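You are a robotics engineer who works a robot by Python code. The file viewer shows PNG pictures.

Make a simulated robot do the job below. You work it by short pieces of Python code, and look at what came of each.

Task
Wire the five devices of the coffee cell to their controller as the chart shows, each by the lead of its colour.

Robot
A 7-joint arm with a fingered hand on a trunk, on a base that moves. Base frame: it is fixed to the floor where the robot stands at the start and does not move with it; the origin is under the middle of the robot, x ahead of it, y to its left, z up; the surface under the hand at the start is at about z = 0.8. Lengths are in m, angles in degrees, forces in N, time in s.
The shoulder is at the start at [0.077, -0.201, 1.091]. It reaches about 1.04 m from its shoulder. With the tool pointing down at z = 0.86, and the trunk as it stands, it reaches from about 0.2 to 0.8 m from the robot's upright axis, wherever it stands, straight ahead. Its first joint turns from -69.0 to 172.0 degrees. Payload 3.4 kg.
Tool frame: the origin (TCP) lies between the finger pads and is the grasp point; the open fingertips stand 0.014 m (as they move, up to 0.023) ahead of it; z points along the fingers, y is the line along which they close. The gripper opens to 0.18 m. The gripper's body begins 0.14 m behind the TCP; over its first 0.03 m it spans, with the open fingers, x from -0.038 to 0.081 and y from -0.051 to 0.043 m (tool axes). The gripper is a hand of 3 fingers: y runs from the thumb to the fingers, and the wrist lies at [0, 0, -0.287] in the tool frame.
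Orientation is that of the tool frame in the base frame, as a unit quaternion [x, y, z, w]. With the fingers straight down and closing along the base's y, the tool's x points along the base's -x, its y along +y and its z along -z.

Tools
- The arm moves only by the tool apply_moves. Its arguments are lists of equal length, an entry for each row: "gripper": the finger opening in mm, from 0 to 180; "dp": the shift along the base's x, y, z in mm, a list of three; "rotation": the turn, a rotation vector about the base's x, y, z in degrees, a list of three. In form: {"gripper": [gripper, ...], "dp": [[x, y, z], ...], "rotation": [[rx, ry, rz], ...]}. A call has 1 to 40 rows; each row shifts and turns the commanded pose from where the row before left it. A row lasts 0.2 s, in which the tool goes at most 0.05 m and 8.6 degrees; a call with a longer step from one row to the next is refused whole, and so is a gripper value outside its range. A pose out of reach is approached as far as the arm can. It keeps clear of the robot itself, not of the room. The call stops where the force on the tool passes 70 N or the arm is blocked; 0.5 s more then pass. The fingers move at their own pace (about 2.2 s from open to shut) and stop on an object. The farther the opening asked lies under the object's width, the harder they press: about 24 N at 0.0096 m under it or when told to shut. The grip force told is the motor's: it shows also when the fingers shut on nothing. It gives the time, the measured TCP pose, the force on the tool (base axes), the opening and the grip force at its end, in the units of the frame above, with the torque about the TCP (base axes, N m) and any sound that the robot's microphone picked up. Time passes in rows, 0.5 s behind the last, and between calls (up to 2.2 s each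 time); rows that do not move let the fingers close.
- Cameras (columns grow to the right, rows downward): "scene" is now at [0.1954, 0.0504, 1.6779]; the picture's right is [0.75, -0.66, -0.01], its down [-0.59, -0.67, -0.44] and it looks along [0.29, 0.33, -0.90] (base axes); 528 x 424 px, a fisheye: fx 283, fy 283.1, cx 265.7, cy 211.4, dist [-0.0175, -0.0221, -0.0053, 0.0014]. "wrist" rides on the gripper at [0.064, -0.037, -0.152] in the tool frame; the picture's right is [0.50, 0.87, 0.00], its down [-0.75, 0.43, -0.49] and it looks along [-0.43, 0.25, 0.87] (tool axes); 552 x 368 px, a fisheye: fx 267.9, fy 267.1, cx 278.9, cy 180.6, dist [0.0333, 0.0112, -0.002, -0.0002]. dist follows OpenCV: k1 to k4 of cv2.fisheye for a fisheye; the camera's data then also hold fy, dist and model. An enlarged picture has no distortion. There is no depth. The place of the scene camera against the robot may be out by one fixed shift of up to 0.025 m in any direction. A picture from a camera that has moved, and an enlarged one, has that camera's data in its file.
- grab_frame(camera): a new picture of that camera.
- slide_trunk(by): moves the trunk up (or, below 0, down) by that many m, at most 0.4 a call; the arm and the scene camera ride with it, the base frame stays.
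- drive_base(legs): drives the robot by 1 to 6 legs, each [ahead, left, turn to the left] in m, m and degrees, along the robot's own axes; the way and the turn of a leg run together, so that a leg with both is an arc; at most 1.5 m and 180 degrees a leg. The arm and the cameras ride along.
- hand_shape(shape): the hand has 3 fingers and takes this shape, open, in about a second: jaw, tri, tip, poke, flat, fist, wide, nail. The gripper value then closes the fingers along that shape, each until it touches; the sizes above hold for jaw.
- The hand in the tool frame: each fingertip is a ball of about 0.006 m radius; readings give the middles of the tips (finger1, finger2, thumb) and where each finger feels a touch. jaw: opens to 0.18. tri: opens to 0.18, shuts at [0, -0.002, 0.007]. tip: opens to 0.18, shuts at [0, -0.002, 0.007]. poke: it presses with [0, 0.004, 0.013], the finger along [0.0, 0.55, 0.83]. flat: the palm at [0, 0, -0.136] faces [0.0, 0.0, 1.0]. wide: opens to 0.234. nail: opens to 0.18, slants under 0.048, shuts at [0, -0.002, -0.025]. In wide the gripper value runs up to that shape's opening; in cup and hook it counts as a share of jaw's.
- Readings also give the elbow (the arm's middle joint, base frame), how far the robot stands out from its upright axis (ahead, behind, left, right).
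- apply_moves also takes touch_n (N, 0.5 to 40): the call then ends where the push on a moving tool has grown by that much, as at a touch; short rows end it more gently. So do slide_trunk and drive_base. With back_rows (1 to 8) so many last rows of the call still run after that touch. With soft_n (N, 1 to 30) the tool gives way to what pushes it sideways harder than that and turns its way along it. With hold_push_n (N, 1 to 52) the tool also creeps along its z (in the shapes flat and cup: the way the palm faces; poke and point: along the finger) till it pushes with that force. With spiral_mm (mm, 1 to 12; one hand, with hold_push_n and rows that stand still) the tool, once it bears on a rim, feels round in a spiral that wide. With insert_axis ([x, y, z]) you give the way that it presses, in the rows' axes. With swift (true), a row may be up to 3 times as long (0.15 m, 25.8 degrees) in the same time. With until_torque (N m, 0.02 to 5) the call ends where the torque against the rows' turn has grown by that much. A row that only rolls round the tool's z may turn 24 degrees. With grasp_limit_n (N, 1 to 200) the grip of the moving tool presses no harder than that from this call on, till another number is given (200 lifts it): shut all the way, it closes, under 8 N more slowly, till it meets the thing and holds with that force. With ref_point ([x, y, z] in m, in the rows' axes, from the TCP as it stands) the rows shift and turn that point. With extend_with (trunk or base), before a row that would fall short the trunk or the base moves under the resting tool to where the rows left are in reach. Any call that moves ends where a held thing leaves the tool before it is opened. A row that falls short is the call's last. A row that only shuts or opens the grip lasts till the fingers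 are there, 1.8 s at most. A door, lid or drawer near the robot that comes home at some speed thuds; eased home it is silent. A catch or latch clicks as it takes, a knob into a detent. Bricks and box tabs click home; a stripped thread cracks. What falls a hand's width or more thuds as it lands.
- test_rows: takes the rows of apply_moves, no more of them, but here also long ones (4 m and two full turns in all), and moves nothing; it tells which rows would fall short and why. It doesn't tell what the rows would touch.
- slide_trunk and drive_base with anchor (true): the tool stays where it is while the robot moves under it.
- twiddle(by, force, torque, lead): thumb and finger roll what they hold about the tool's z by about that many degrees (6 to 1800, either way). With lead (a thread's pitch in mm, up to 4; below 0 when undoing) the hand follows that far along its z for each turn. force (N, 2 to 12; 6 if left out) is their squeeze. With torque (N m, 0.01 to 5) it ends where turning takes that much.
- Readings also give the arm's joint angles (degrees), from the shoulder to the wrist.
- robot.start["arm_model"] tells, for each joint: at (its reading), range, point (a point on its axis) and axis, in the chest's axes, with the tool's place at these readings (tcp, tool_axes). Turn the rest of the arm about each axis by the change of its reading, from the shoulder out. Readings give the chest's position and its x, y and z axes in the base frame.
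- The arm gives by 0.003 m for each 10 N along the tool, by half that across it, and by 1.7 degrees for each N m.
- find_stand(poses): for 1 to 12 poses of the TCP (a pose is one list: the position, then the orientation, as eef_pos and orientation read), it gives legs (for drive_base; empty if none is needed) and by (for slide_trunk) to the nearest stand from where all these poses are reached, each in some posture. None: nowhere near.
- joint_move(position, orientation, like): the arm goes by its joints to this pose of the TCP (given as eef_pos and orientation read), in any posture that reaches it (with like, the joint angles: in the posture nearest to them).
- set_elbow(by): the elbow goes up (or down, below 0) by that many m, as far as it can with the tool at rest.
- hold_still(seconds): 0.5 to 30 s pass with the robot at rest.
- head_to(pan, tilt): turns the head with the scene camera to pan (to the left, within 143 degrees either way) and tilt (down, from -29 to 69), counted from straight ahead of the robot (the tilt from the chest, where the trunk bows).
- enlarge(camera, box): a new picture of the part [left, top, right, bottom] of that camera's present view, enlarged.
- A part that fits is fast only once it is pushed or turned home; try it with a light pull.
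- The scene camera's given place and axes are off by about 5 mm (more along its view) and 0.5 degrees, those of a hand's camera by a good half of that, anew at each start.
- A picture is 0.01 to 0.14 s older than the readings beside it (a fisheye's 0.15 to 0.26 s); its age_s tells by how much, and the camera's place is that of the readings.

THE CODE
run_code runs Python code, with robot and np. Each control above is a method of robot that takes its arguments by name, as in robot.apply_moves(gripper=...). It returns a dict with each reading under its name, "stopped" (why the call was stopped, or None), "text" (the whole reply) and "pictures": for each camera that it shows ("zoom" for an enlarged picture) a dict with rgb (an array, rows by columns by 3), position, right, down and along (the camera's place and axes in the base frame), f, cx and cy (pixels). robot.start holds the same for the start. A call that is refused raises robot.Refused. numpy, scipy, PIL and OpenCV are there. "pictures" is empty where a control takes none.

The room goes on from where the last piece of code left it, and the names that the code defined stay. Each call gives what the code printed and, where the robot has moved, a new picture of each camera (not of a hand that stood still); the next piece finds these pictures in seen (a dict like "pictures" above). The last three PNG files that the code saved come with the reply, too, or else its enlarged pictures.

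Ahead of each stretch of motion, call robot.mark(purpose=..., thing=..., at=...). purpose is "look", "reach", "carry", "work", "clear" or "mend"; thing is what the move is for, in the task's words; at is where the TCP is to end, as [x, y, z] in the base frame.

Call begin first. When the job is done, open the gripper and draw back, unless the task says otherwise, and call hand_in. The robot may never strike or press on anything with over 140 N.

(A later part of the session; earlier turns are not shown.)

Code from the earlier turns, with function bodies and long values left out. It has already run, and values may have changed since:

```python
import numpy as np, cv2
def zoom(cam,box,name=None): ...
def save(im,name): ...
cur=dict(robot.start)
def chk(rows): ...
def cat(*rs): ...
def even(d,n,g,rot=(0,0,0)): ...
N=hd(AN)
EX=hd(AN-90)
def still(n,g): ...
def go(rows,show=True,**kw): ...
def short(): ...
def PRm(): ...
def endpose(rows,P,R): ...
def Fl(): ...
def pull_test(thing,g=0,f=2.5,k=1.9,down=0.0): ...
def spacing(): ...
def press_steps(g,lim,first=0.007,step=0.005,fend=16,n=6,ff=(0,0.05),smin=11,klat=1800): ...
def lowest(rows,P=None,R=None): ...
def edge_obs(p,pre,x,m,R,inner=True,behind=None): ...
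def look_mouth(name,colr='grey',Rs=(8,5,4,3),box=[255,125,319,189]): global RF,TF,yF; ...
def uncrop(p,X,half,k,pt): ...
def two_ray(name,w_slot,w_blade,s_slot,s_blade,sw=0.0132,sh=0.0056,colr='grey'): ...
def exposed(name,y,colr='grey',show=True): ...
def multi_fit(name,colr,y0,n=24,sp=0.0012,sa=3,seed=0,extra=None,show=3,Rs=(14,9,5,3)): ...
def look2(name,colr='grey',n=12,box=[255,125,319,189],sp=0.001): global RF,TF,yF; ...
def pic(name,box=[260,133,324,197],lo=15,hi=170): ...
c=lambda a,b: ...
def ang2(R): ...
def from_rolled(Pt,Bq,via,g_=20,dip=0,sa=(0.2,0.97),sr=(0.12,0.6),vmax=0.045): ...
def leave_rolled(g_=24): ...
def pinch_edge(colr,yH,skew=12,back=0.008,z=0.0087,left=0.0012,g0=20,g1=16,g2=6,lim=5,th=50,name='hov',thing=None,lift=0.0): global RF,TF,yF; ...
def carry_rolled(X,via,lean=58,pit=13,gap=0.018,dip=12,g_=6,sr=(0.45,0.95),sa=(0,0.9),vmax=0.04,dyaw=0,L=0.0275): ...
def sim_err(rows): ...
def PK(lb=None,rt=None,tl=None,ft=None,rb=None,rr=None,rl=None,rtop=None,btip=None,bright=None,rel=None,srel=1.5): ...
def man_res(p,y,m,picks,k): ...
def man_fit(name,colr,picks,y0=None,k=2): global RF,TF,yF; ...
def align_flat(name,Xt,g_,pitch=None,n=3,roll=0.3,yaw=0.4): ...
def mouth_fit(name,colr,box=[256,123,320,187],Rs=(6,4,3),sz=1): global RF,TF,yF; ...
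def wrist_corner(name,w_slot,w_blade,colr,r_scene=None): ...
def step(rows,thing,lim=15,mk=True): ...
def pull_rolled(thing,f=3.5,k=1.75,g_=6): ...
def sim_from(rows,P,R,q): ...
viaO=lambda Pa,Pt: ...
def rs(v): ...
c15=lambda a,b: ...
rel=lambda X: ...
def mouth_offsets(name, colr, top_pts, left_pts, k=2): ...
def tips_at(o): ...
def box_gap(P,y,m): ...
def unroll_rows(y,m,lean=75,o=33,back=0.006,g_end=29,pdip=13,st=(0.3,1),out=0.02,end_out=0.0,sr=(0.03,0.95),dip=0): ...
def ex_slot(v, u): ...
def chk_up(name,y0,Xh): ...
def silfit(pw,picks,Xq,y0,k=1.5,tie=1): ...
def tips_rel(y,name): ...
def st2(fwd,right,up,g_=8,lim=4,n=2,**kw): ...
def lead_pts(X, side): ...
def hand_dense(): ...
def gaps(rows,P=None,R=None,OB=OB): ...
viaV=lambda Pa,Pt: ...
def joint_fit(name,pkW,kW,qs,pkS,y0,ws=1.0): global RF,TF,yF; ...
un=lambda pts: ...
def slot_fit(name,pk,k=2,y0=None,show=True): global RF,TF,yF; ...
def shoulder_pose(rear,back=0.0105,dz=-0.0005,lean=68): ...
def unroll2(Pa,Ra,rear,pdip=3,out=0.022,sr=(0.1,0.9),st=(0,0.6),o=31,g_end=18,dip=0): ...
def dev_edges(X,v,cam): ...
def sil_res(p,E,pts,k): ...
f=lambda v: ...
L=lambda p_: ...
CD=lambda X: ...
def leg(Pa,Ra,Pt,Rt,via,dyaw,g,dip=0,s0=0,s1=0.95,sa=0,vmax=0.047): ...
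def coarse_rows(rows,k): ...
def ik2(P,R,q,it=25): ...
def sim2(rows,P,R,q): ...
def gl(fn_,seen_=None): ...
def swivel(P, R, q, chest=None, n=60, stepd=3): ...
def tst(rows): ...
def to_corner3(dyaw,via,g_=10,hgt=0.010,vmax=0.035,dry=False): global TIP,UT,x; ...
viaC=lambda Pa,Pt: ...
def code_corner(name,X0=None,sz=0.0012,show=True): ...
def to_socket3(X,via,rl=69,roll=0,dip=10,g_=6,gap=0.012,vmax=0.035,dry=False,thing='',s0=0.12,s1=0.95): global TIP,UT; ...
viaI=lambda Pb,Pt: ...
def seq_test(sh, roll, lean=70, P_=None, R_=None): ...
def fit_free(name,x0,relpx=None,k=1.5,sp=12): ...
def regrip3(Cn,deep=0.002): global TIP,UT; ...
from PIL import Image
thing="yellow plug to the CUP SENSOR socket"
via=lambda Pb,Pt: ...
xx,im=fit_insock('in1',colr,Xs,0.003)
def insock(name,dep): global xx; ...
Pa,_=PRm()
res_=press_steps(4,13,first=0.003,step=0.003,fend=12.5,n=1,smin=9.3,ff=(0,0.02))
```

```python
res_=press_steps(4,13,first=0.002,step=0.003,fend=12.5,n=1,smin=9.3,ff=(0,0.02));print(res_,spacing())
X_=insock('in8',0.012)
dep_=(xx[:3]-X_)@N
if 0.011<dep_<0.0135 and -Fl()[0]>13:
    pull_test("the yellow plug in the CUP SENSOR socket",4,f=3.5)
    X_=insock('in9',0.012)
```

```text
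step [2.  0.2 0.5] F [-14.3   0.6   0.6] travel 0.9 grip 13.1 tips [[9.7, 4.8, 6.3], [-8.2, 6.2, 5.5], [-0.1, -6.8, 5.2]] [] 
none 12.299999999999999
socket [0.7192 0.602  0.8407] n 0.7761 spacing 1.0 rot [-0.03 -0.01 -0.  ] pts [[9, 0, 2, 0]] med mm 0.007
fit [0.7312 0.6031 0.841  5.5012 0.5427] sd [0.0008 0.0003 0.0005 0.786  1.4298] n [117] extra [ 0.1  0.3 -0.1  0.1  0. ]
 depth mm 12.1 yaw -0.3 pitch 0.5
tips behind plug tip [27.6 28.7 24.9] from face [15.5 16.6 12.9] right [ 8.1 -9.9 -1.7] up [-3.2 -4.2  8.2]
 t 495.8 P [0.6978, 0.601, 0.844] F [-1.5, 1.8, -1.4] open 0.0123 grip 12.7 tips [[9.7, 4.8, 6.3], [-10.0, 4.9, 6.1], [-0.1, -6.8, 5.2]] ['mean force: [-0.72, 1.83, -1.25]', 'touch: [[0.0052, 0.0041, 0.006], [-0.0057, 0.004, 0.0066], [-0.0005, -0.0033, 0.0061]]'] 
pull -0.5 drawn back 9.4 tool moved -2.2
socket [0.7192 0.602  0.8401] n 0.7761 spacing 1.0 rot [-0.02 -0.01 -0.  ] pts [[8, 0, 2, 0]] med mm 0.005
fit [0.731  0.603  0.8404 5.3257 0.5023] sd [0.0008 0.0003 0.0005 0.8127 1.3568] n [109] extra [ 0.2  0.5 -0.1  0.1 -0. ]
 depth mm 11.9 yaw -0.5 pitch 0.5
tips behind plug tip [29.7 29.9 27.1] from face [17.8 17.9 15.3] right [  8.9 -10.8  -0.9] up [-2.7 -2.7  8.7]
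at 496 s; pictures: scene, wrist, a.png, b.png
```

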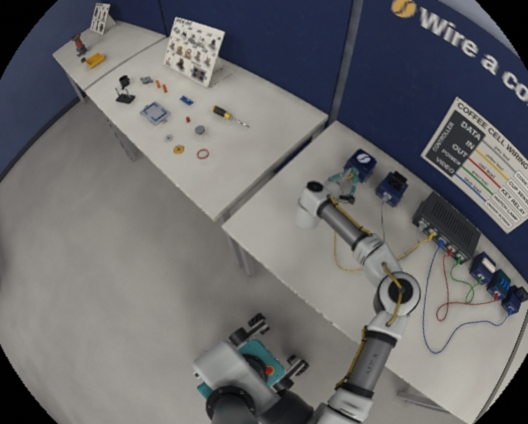

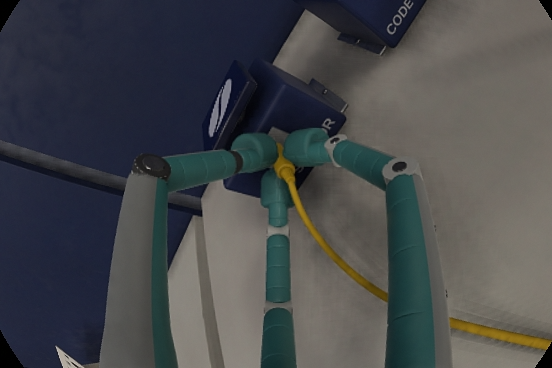

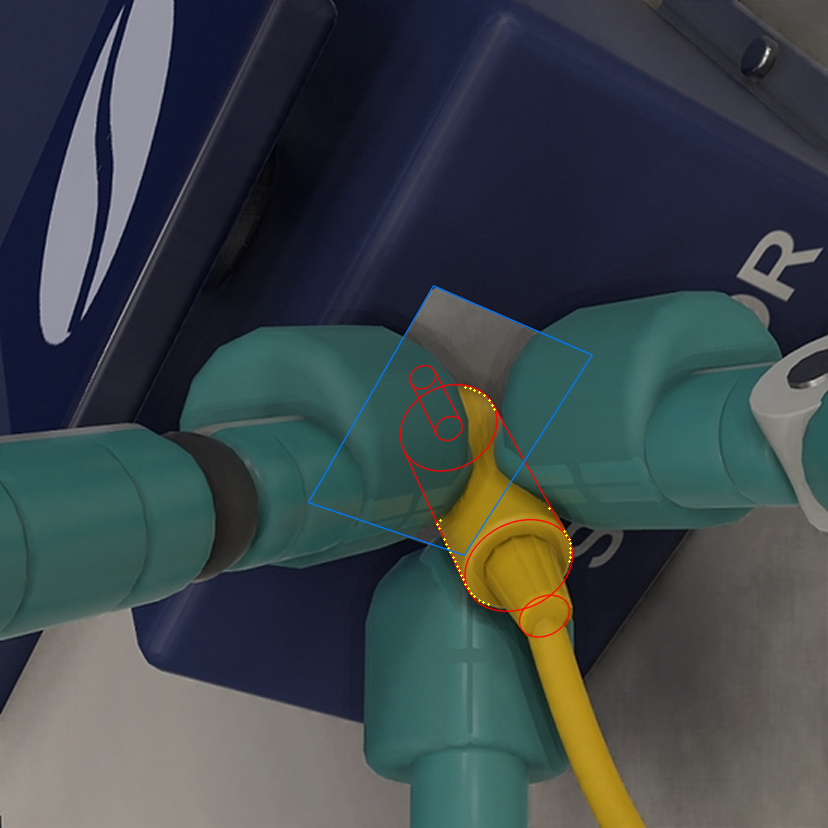

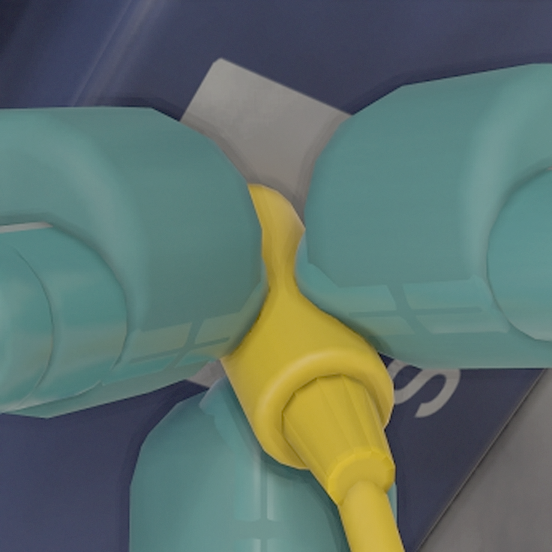

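```python
Pa,_=PRm();robot.mark(purpose="work",thing="light pull on the yellow plug in the CUP SENSOR socket",at=list(Pa-N*0.002))
go(cat(even(-N*0.0028-EX*0.0007+[0,0,-0.0005],1,4),still(2,4)),False,grasp_limit_n=9);short();print('pull',np.round(Fl(),1),(PRm()[0]-Pa)@N*1000)
X_=insock('in10',0.012)
```

```text
t 496.6 P [0.6957, 0.6004, 0.8443] F [2.4, 3.7, 0.0] open 0.0118 grip 9.4 tips [[9.7, 4.8, 6.3], [-10.0, 4.9, 6.1], [-0.3, -7.8, 5.8]] ['mean force: [2.73, 2.68, 0.2]', 'touch: [[0.0049, 0.0043, 0.0062], [-0.0079, 0.0047, 0.0063], [-0.0002, -0.0049, 0.0067]]'] 
pull [ 3.  -2.4  0.2] -0.8233128695101906
socket [0.7191 0.6031 0.8419] n 0.7761 spacing 1.0 rot [-0.02 -0.01  0.  ] pts [[10, 0, 2, 0]] med mm 0.004
fit [ 0.7313  0.6044  0.842   6.4191 -0.4025] sd [0.0008 0.0003 0.0004 0.7725 1.2032] n [110] extra [ 0.2  0.3  0.2 -0.1  0.1]
 depth mm 12.3 yaw 0.6 pitch -0.4
tips behind plug tip [29.8 29.6 26.3] from face [17.4 17.4 13.9] right [  8.9 -10.8  -1. ] up [-3.4 -3.4  8.8]
at 497 s; pictures: scene, wrist, a.png, b.png
```

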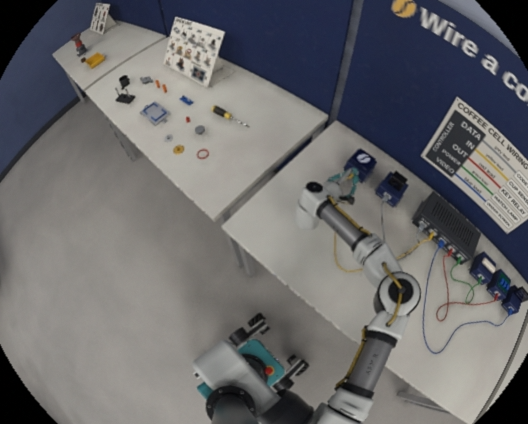

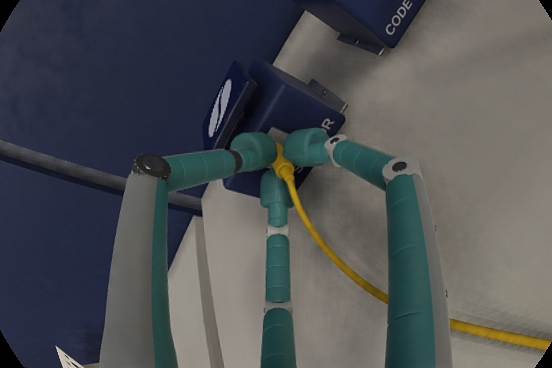

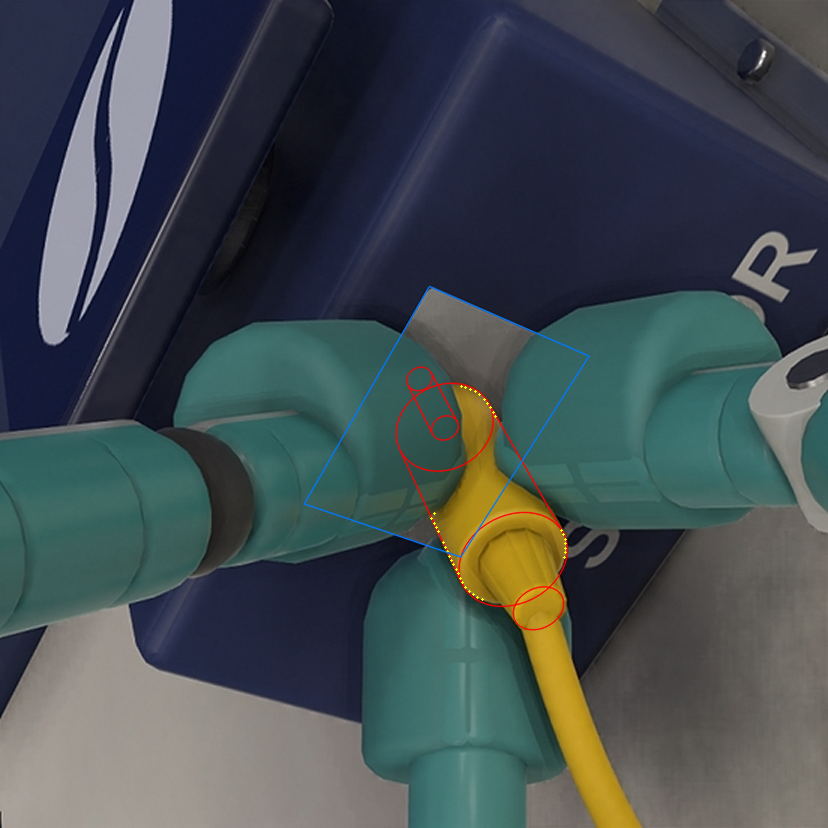

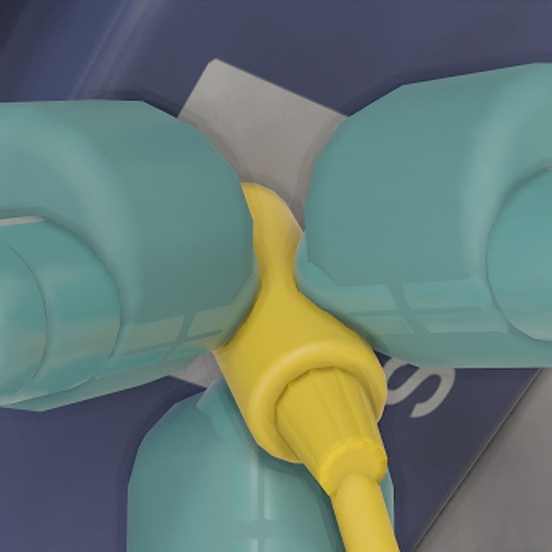

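```python
rows=cat(even(N*0.0012-EX*0.001,1,15),even(-N*0.002,1,24),even(-N*0.010+[0,0,0.001],1,32),even(-N*0.018+[0,0,0.010],1,42),
         even(-N*0.022+[0,0,0.024],1,55),even(-N*0.022+[0,0,0.034],1,70),even(-N*0.02+[0,0,0.036],1,86),even(-N*0.016+[0,0,0.032],1,102),even(-N*0.01+[0,0,0.02],1,118),even(-N*0.004+[0,0,0.008],1,130))
print(chk(rows),np.round(lowest(rows).min(1)*1000),endpose(rows,*PRm())[0])
print(robot.test_rows(**rows)['text'])
p=zoom('scene',[400,190,528,330]);save(p['rgb'],'a.png')
```

```text
10 rows: every row is in reach
True [ 26.  26.  27.  37.  61.  95. 131. 163. 183. 191.] [0.5742 0.5897 1.0097]
every row is in reach
fingertips at the last pose, as now bent (base frame): [[0.578, 0.58, 1.003], [0.576, 0.599, 1.003], [0.581, 0.589, 1.016]]
at 497 s; pictures: scene, wrist, a.png
```

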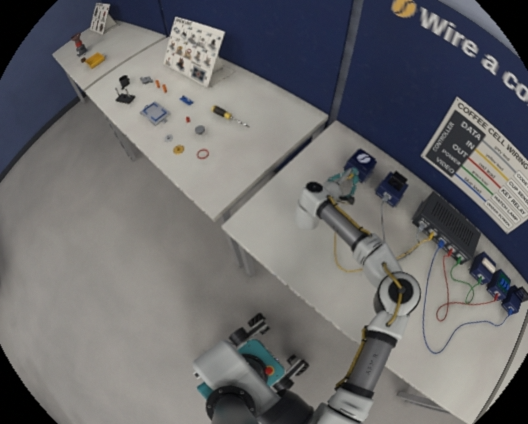

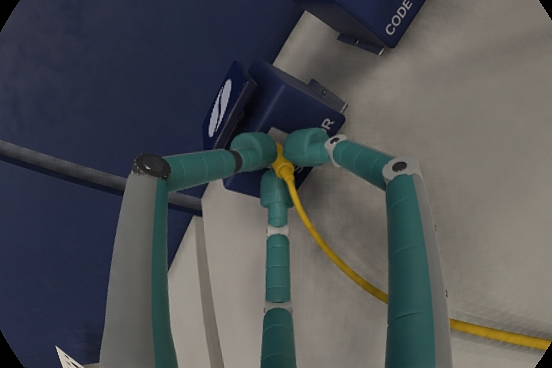

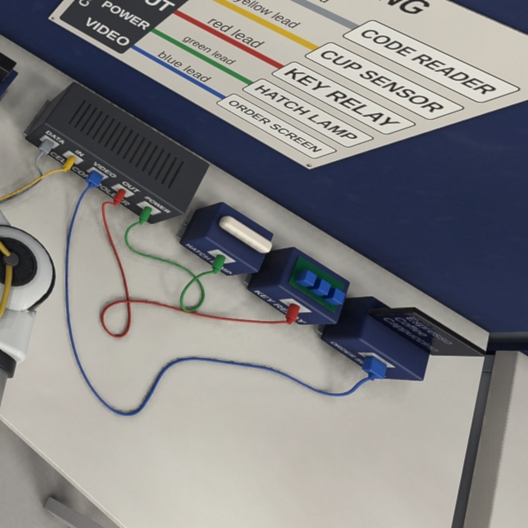

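```python
robot.mark(purpose="clear",thing="yellow plug in the CUP SENSOR socket",at=list(endpose(rows,*PRm())[0]))
go(rows,False,grasp_limit_n=200);short();print(cur['joint angles'])
save(zoom('scene',[330,140,430,240])['rgb'],'a.png');save(zoom('scene',[410,200,490,280])['rgb'],'b.png');save(zoom('scene',[462,250,528,325])['rgb'],'c.png')
```

```text
t 499.2 P [0.5726, 0.5873, 1.0108] F [0.7, -0.4, -0.7] open 0.1042 grip 0.0 tips [[50.1, 28.9, 7.5], [-50.8, 29.2, 8.5], [0.2, -57.6, 7.1]] [] 
[116.9, -9.5, -93.1, 93.5, -146.2, 93.8, 98.3]
at 499 s; pictures: scene, wrist, a.png, b.png, c.png
```

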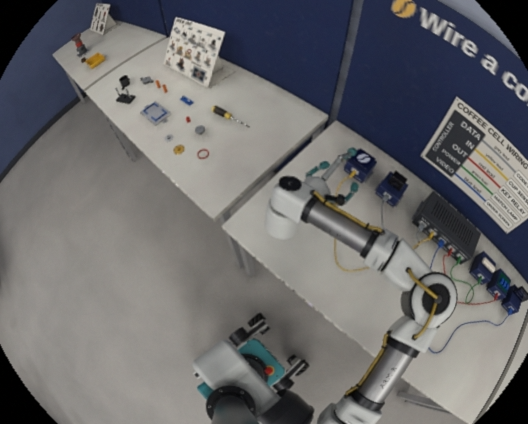

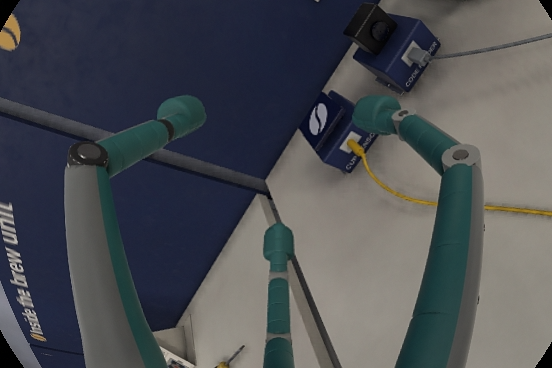

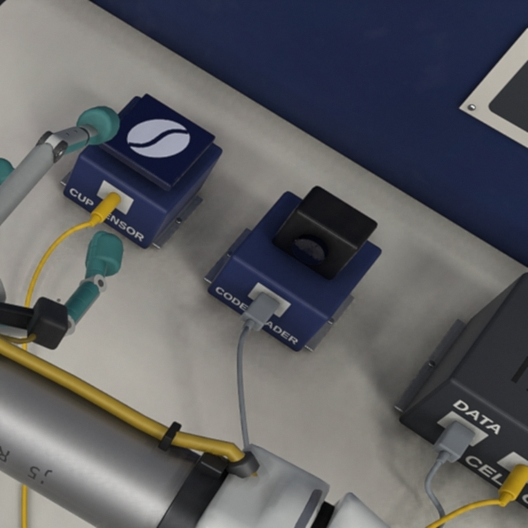

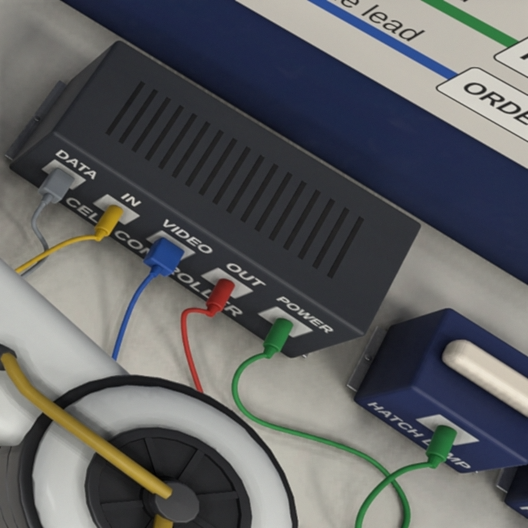

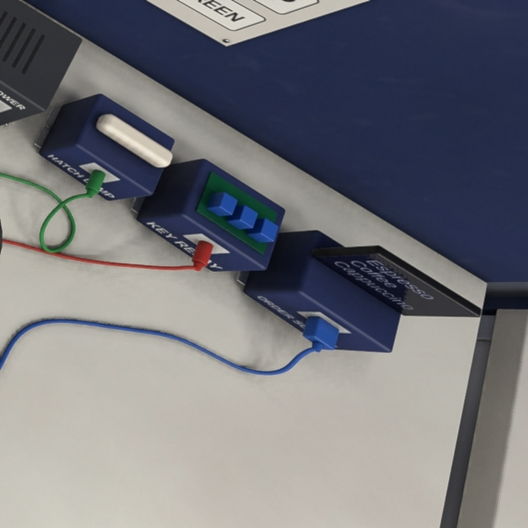

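```python
from PIL import ImageDraw
ctr={'CUP':(351,179),'CODE':(380,199),'DATA':(419,228),'IN':(427,233),'VIDEO':(435,239),'OUT':(444,244),'POWER':(452,250),'LAMP':(476,268),'KEY':(492,285),'ORDER':(507,297)}
sheet=Image.new('RGB',(1500,600))
for k_,(nm,(u_,v_)) in enumerate(ctr.items()):
    try: p=zoom('scene',[u_-11,v_-11,u_+11,v_+11])
    except robot.Refused as e: p=zoom('scene',[u_-16,v_-16,u_+16,v_+16])
    im=Image.fromarray(p['rgb']).resize((300,300),Image.LANCZOS);ImageDraw.Draw(im).text((4,4),nm,fill=(255,255,0));sheet.paste(im,(300*(k_%5),300*(k_//5)))
sheet.save('a.png')
save(zoom('scene',[415,90,528,240])['rgb'],'b.png')
save(zoom('wrist',[320,10,460,180])['rgb'],'c.png')
```

```text
at 499 s; pictures: a.png, b.png, c.png
```

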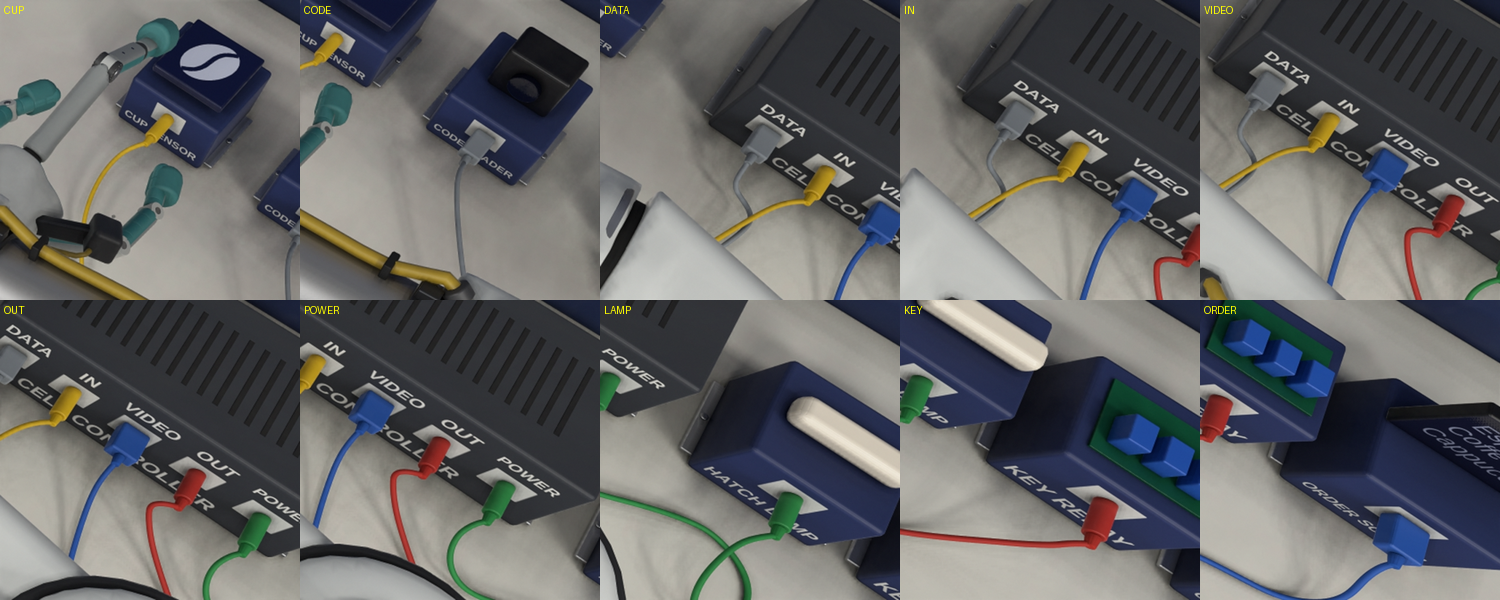

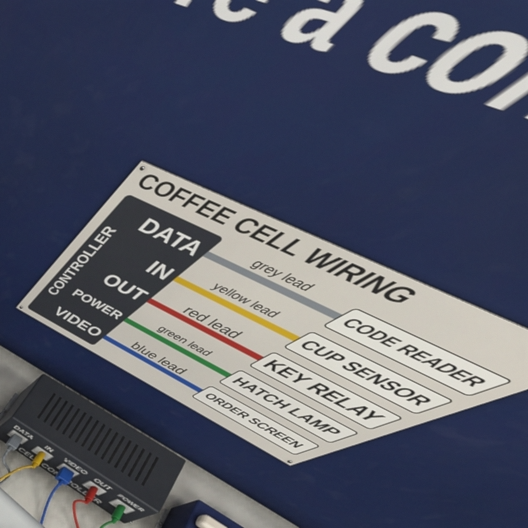

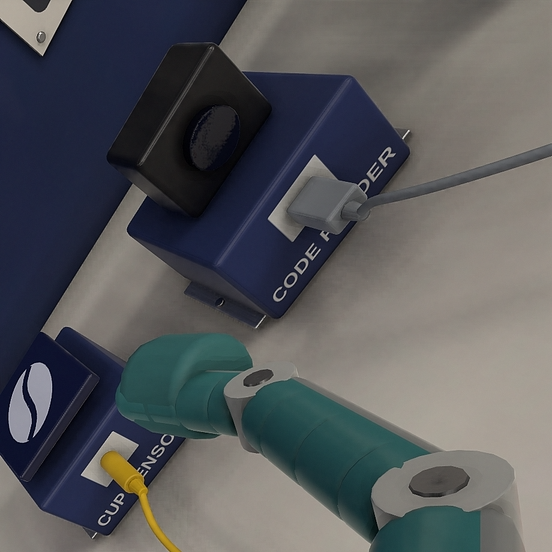

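Request:
hand_in()

```text
Handed in.
```

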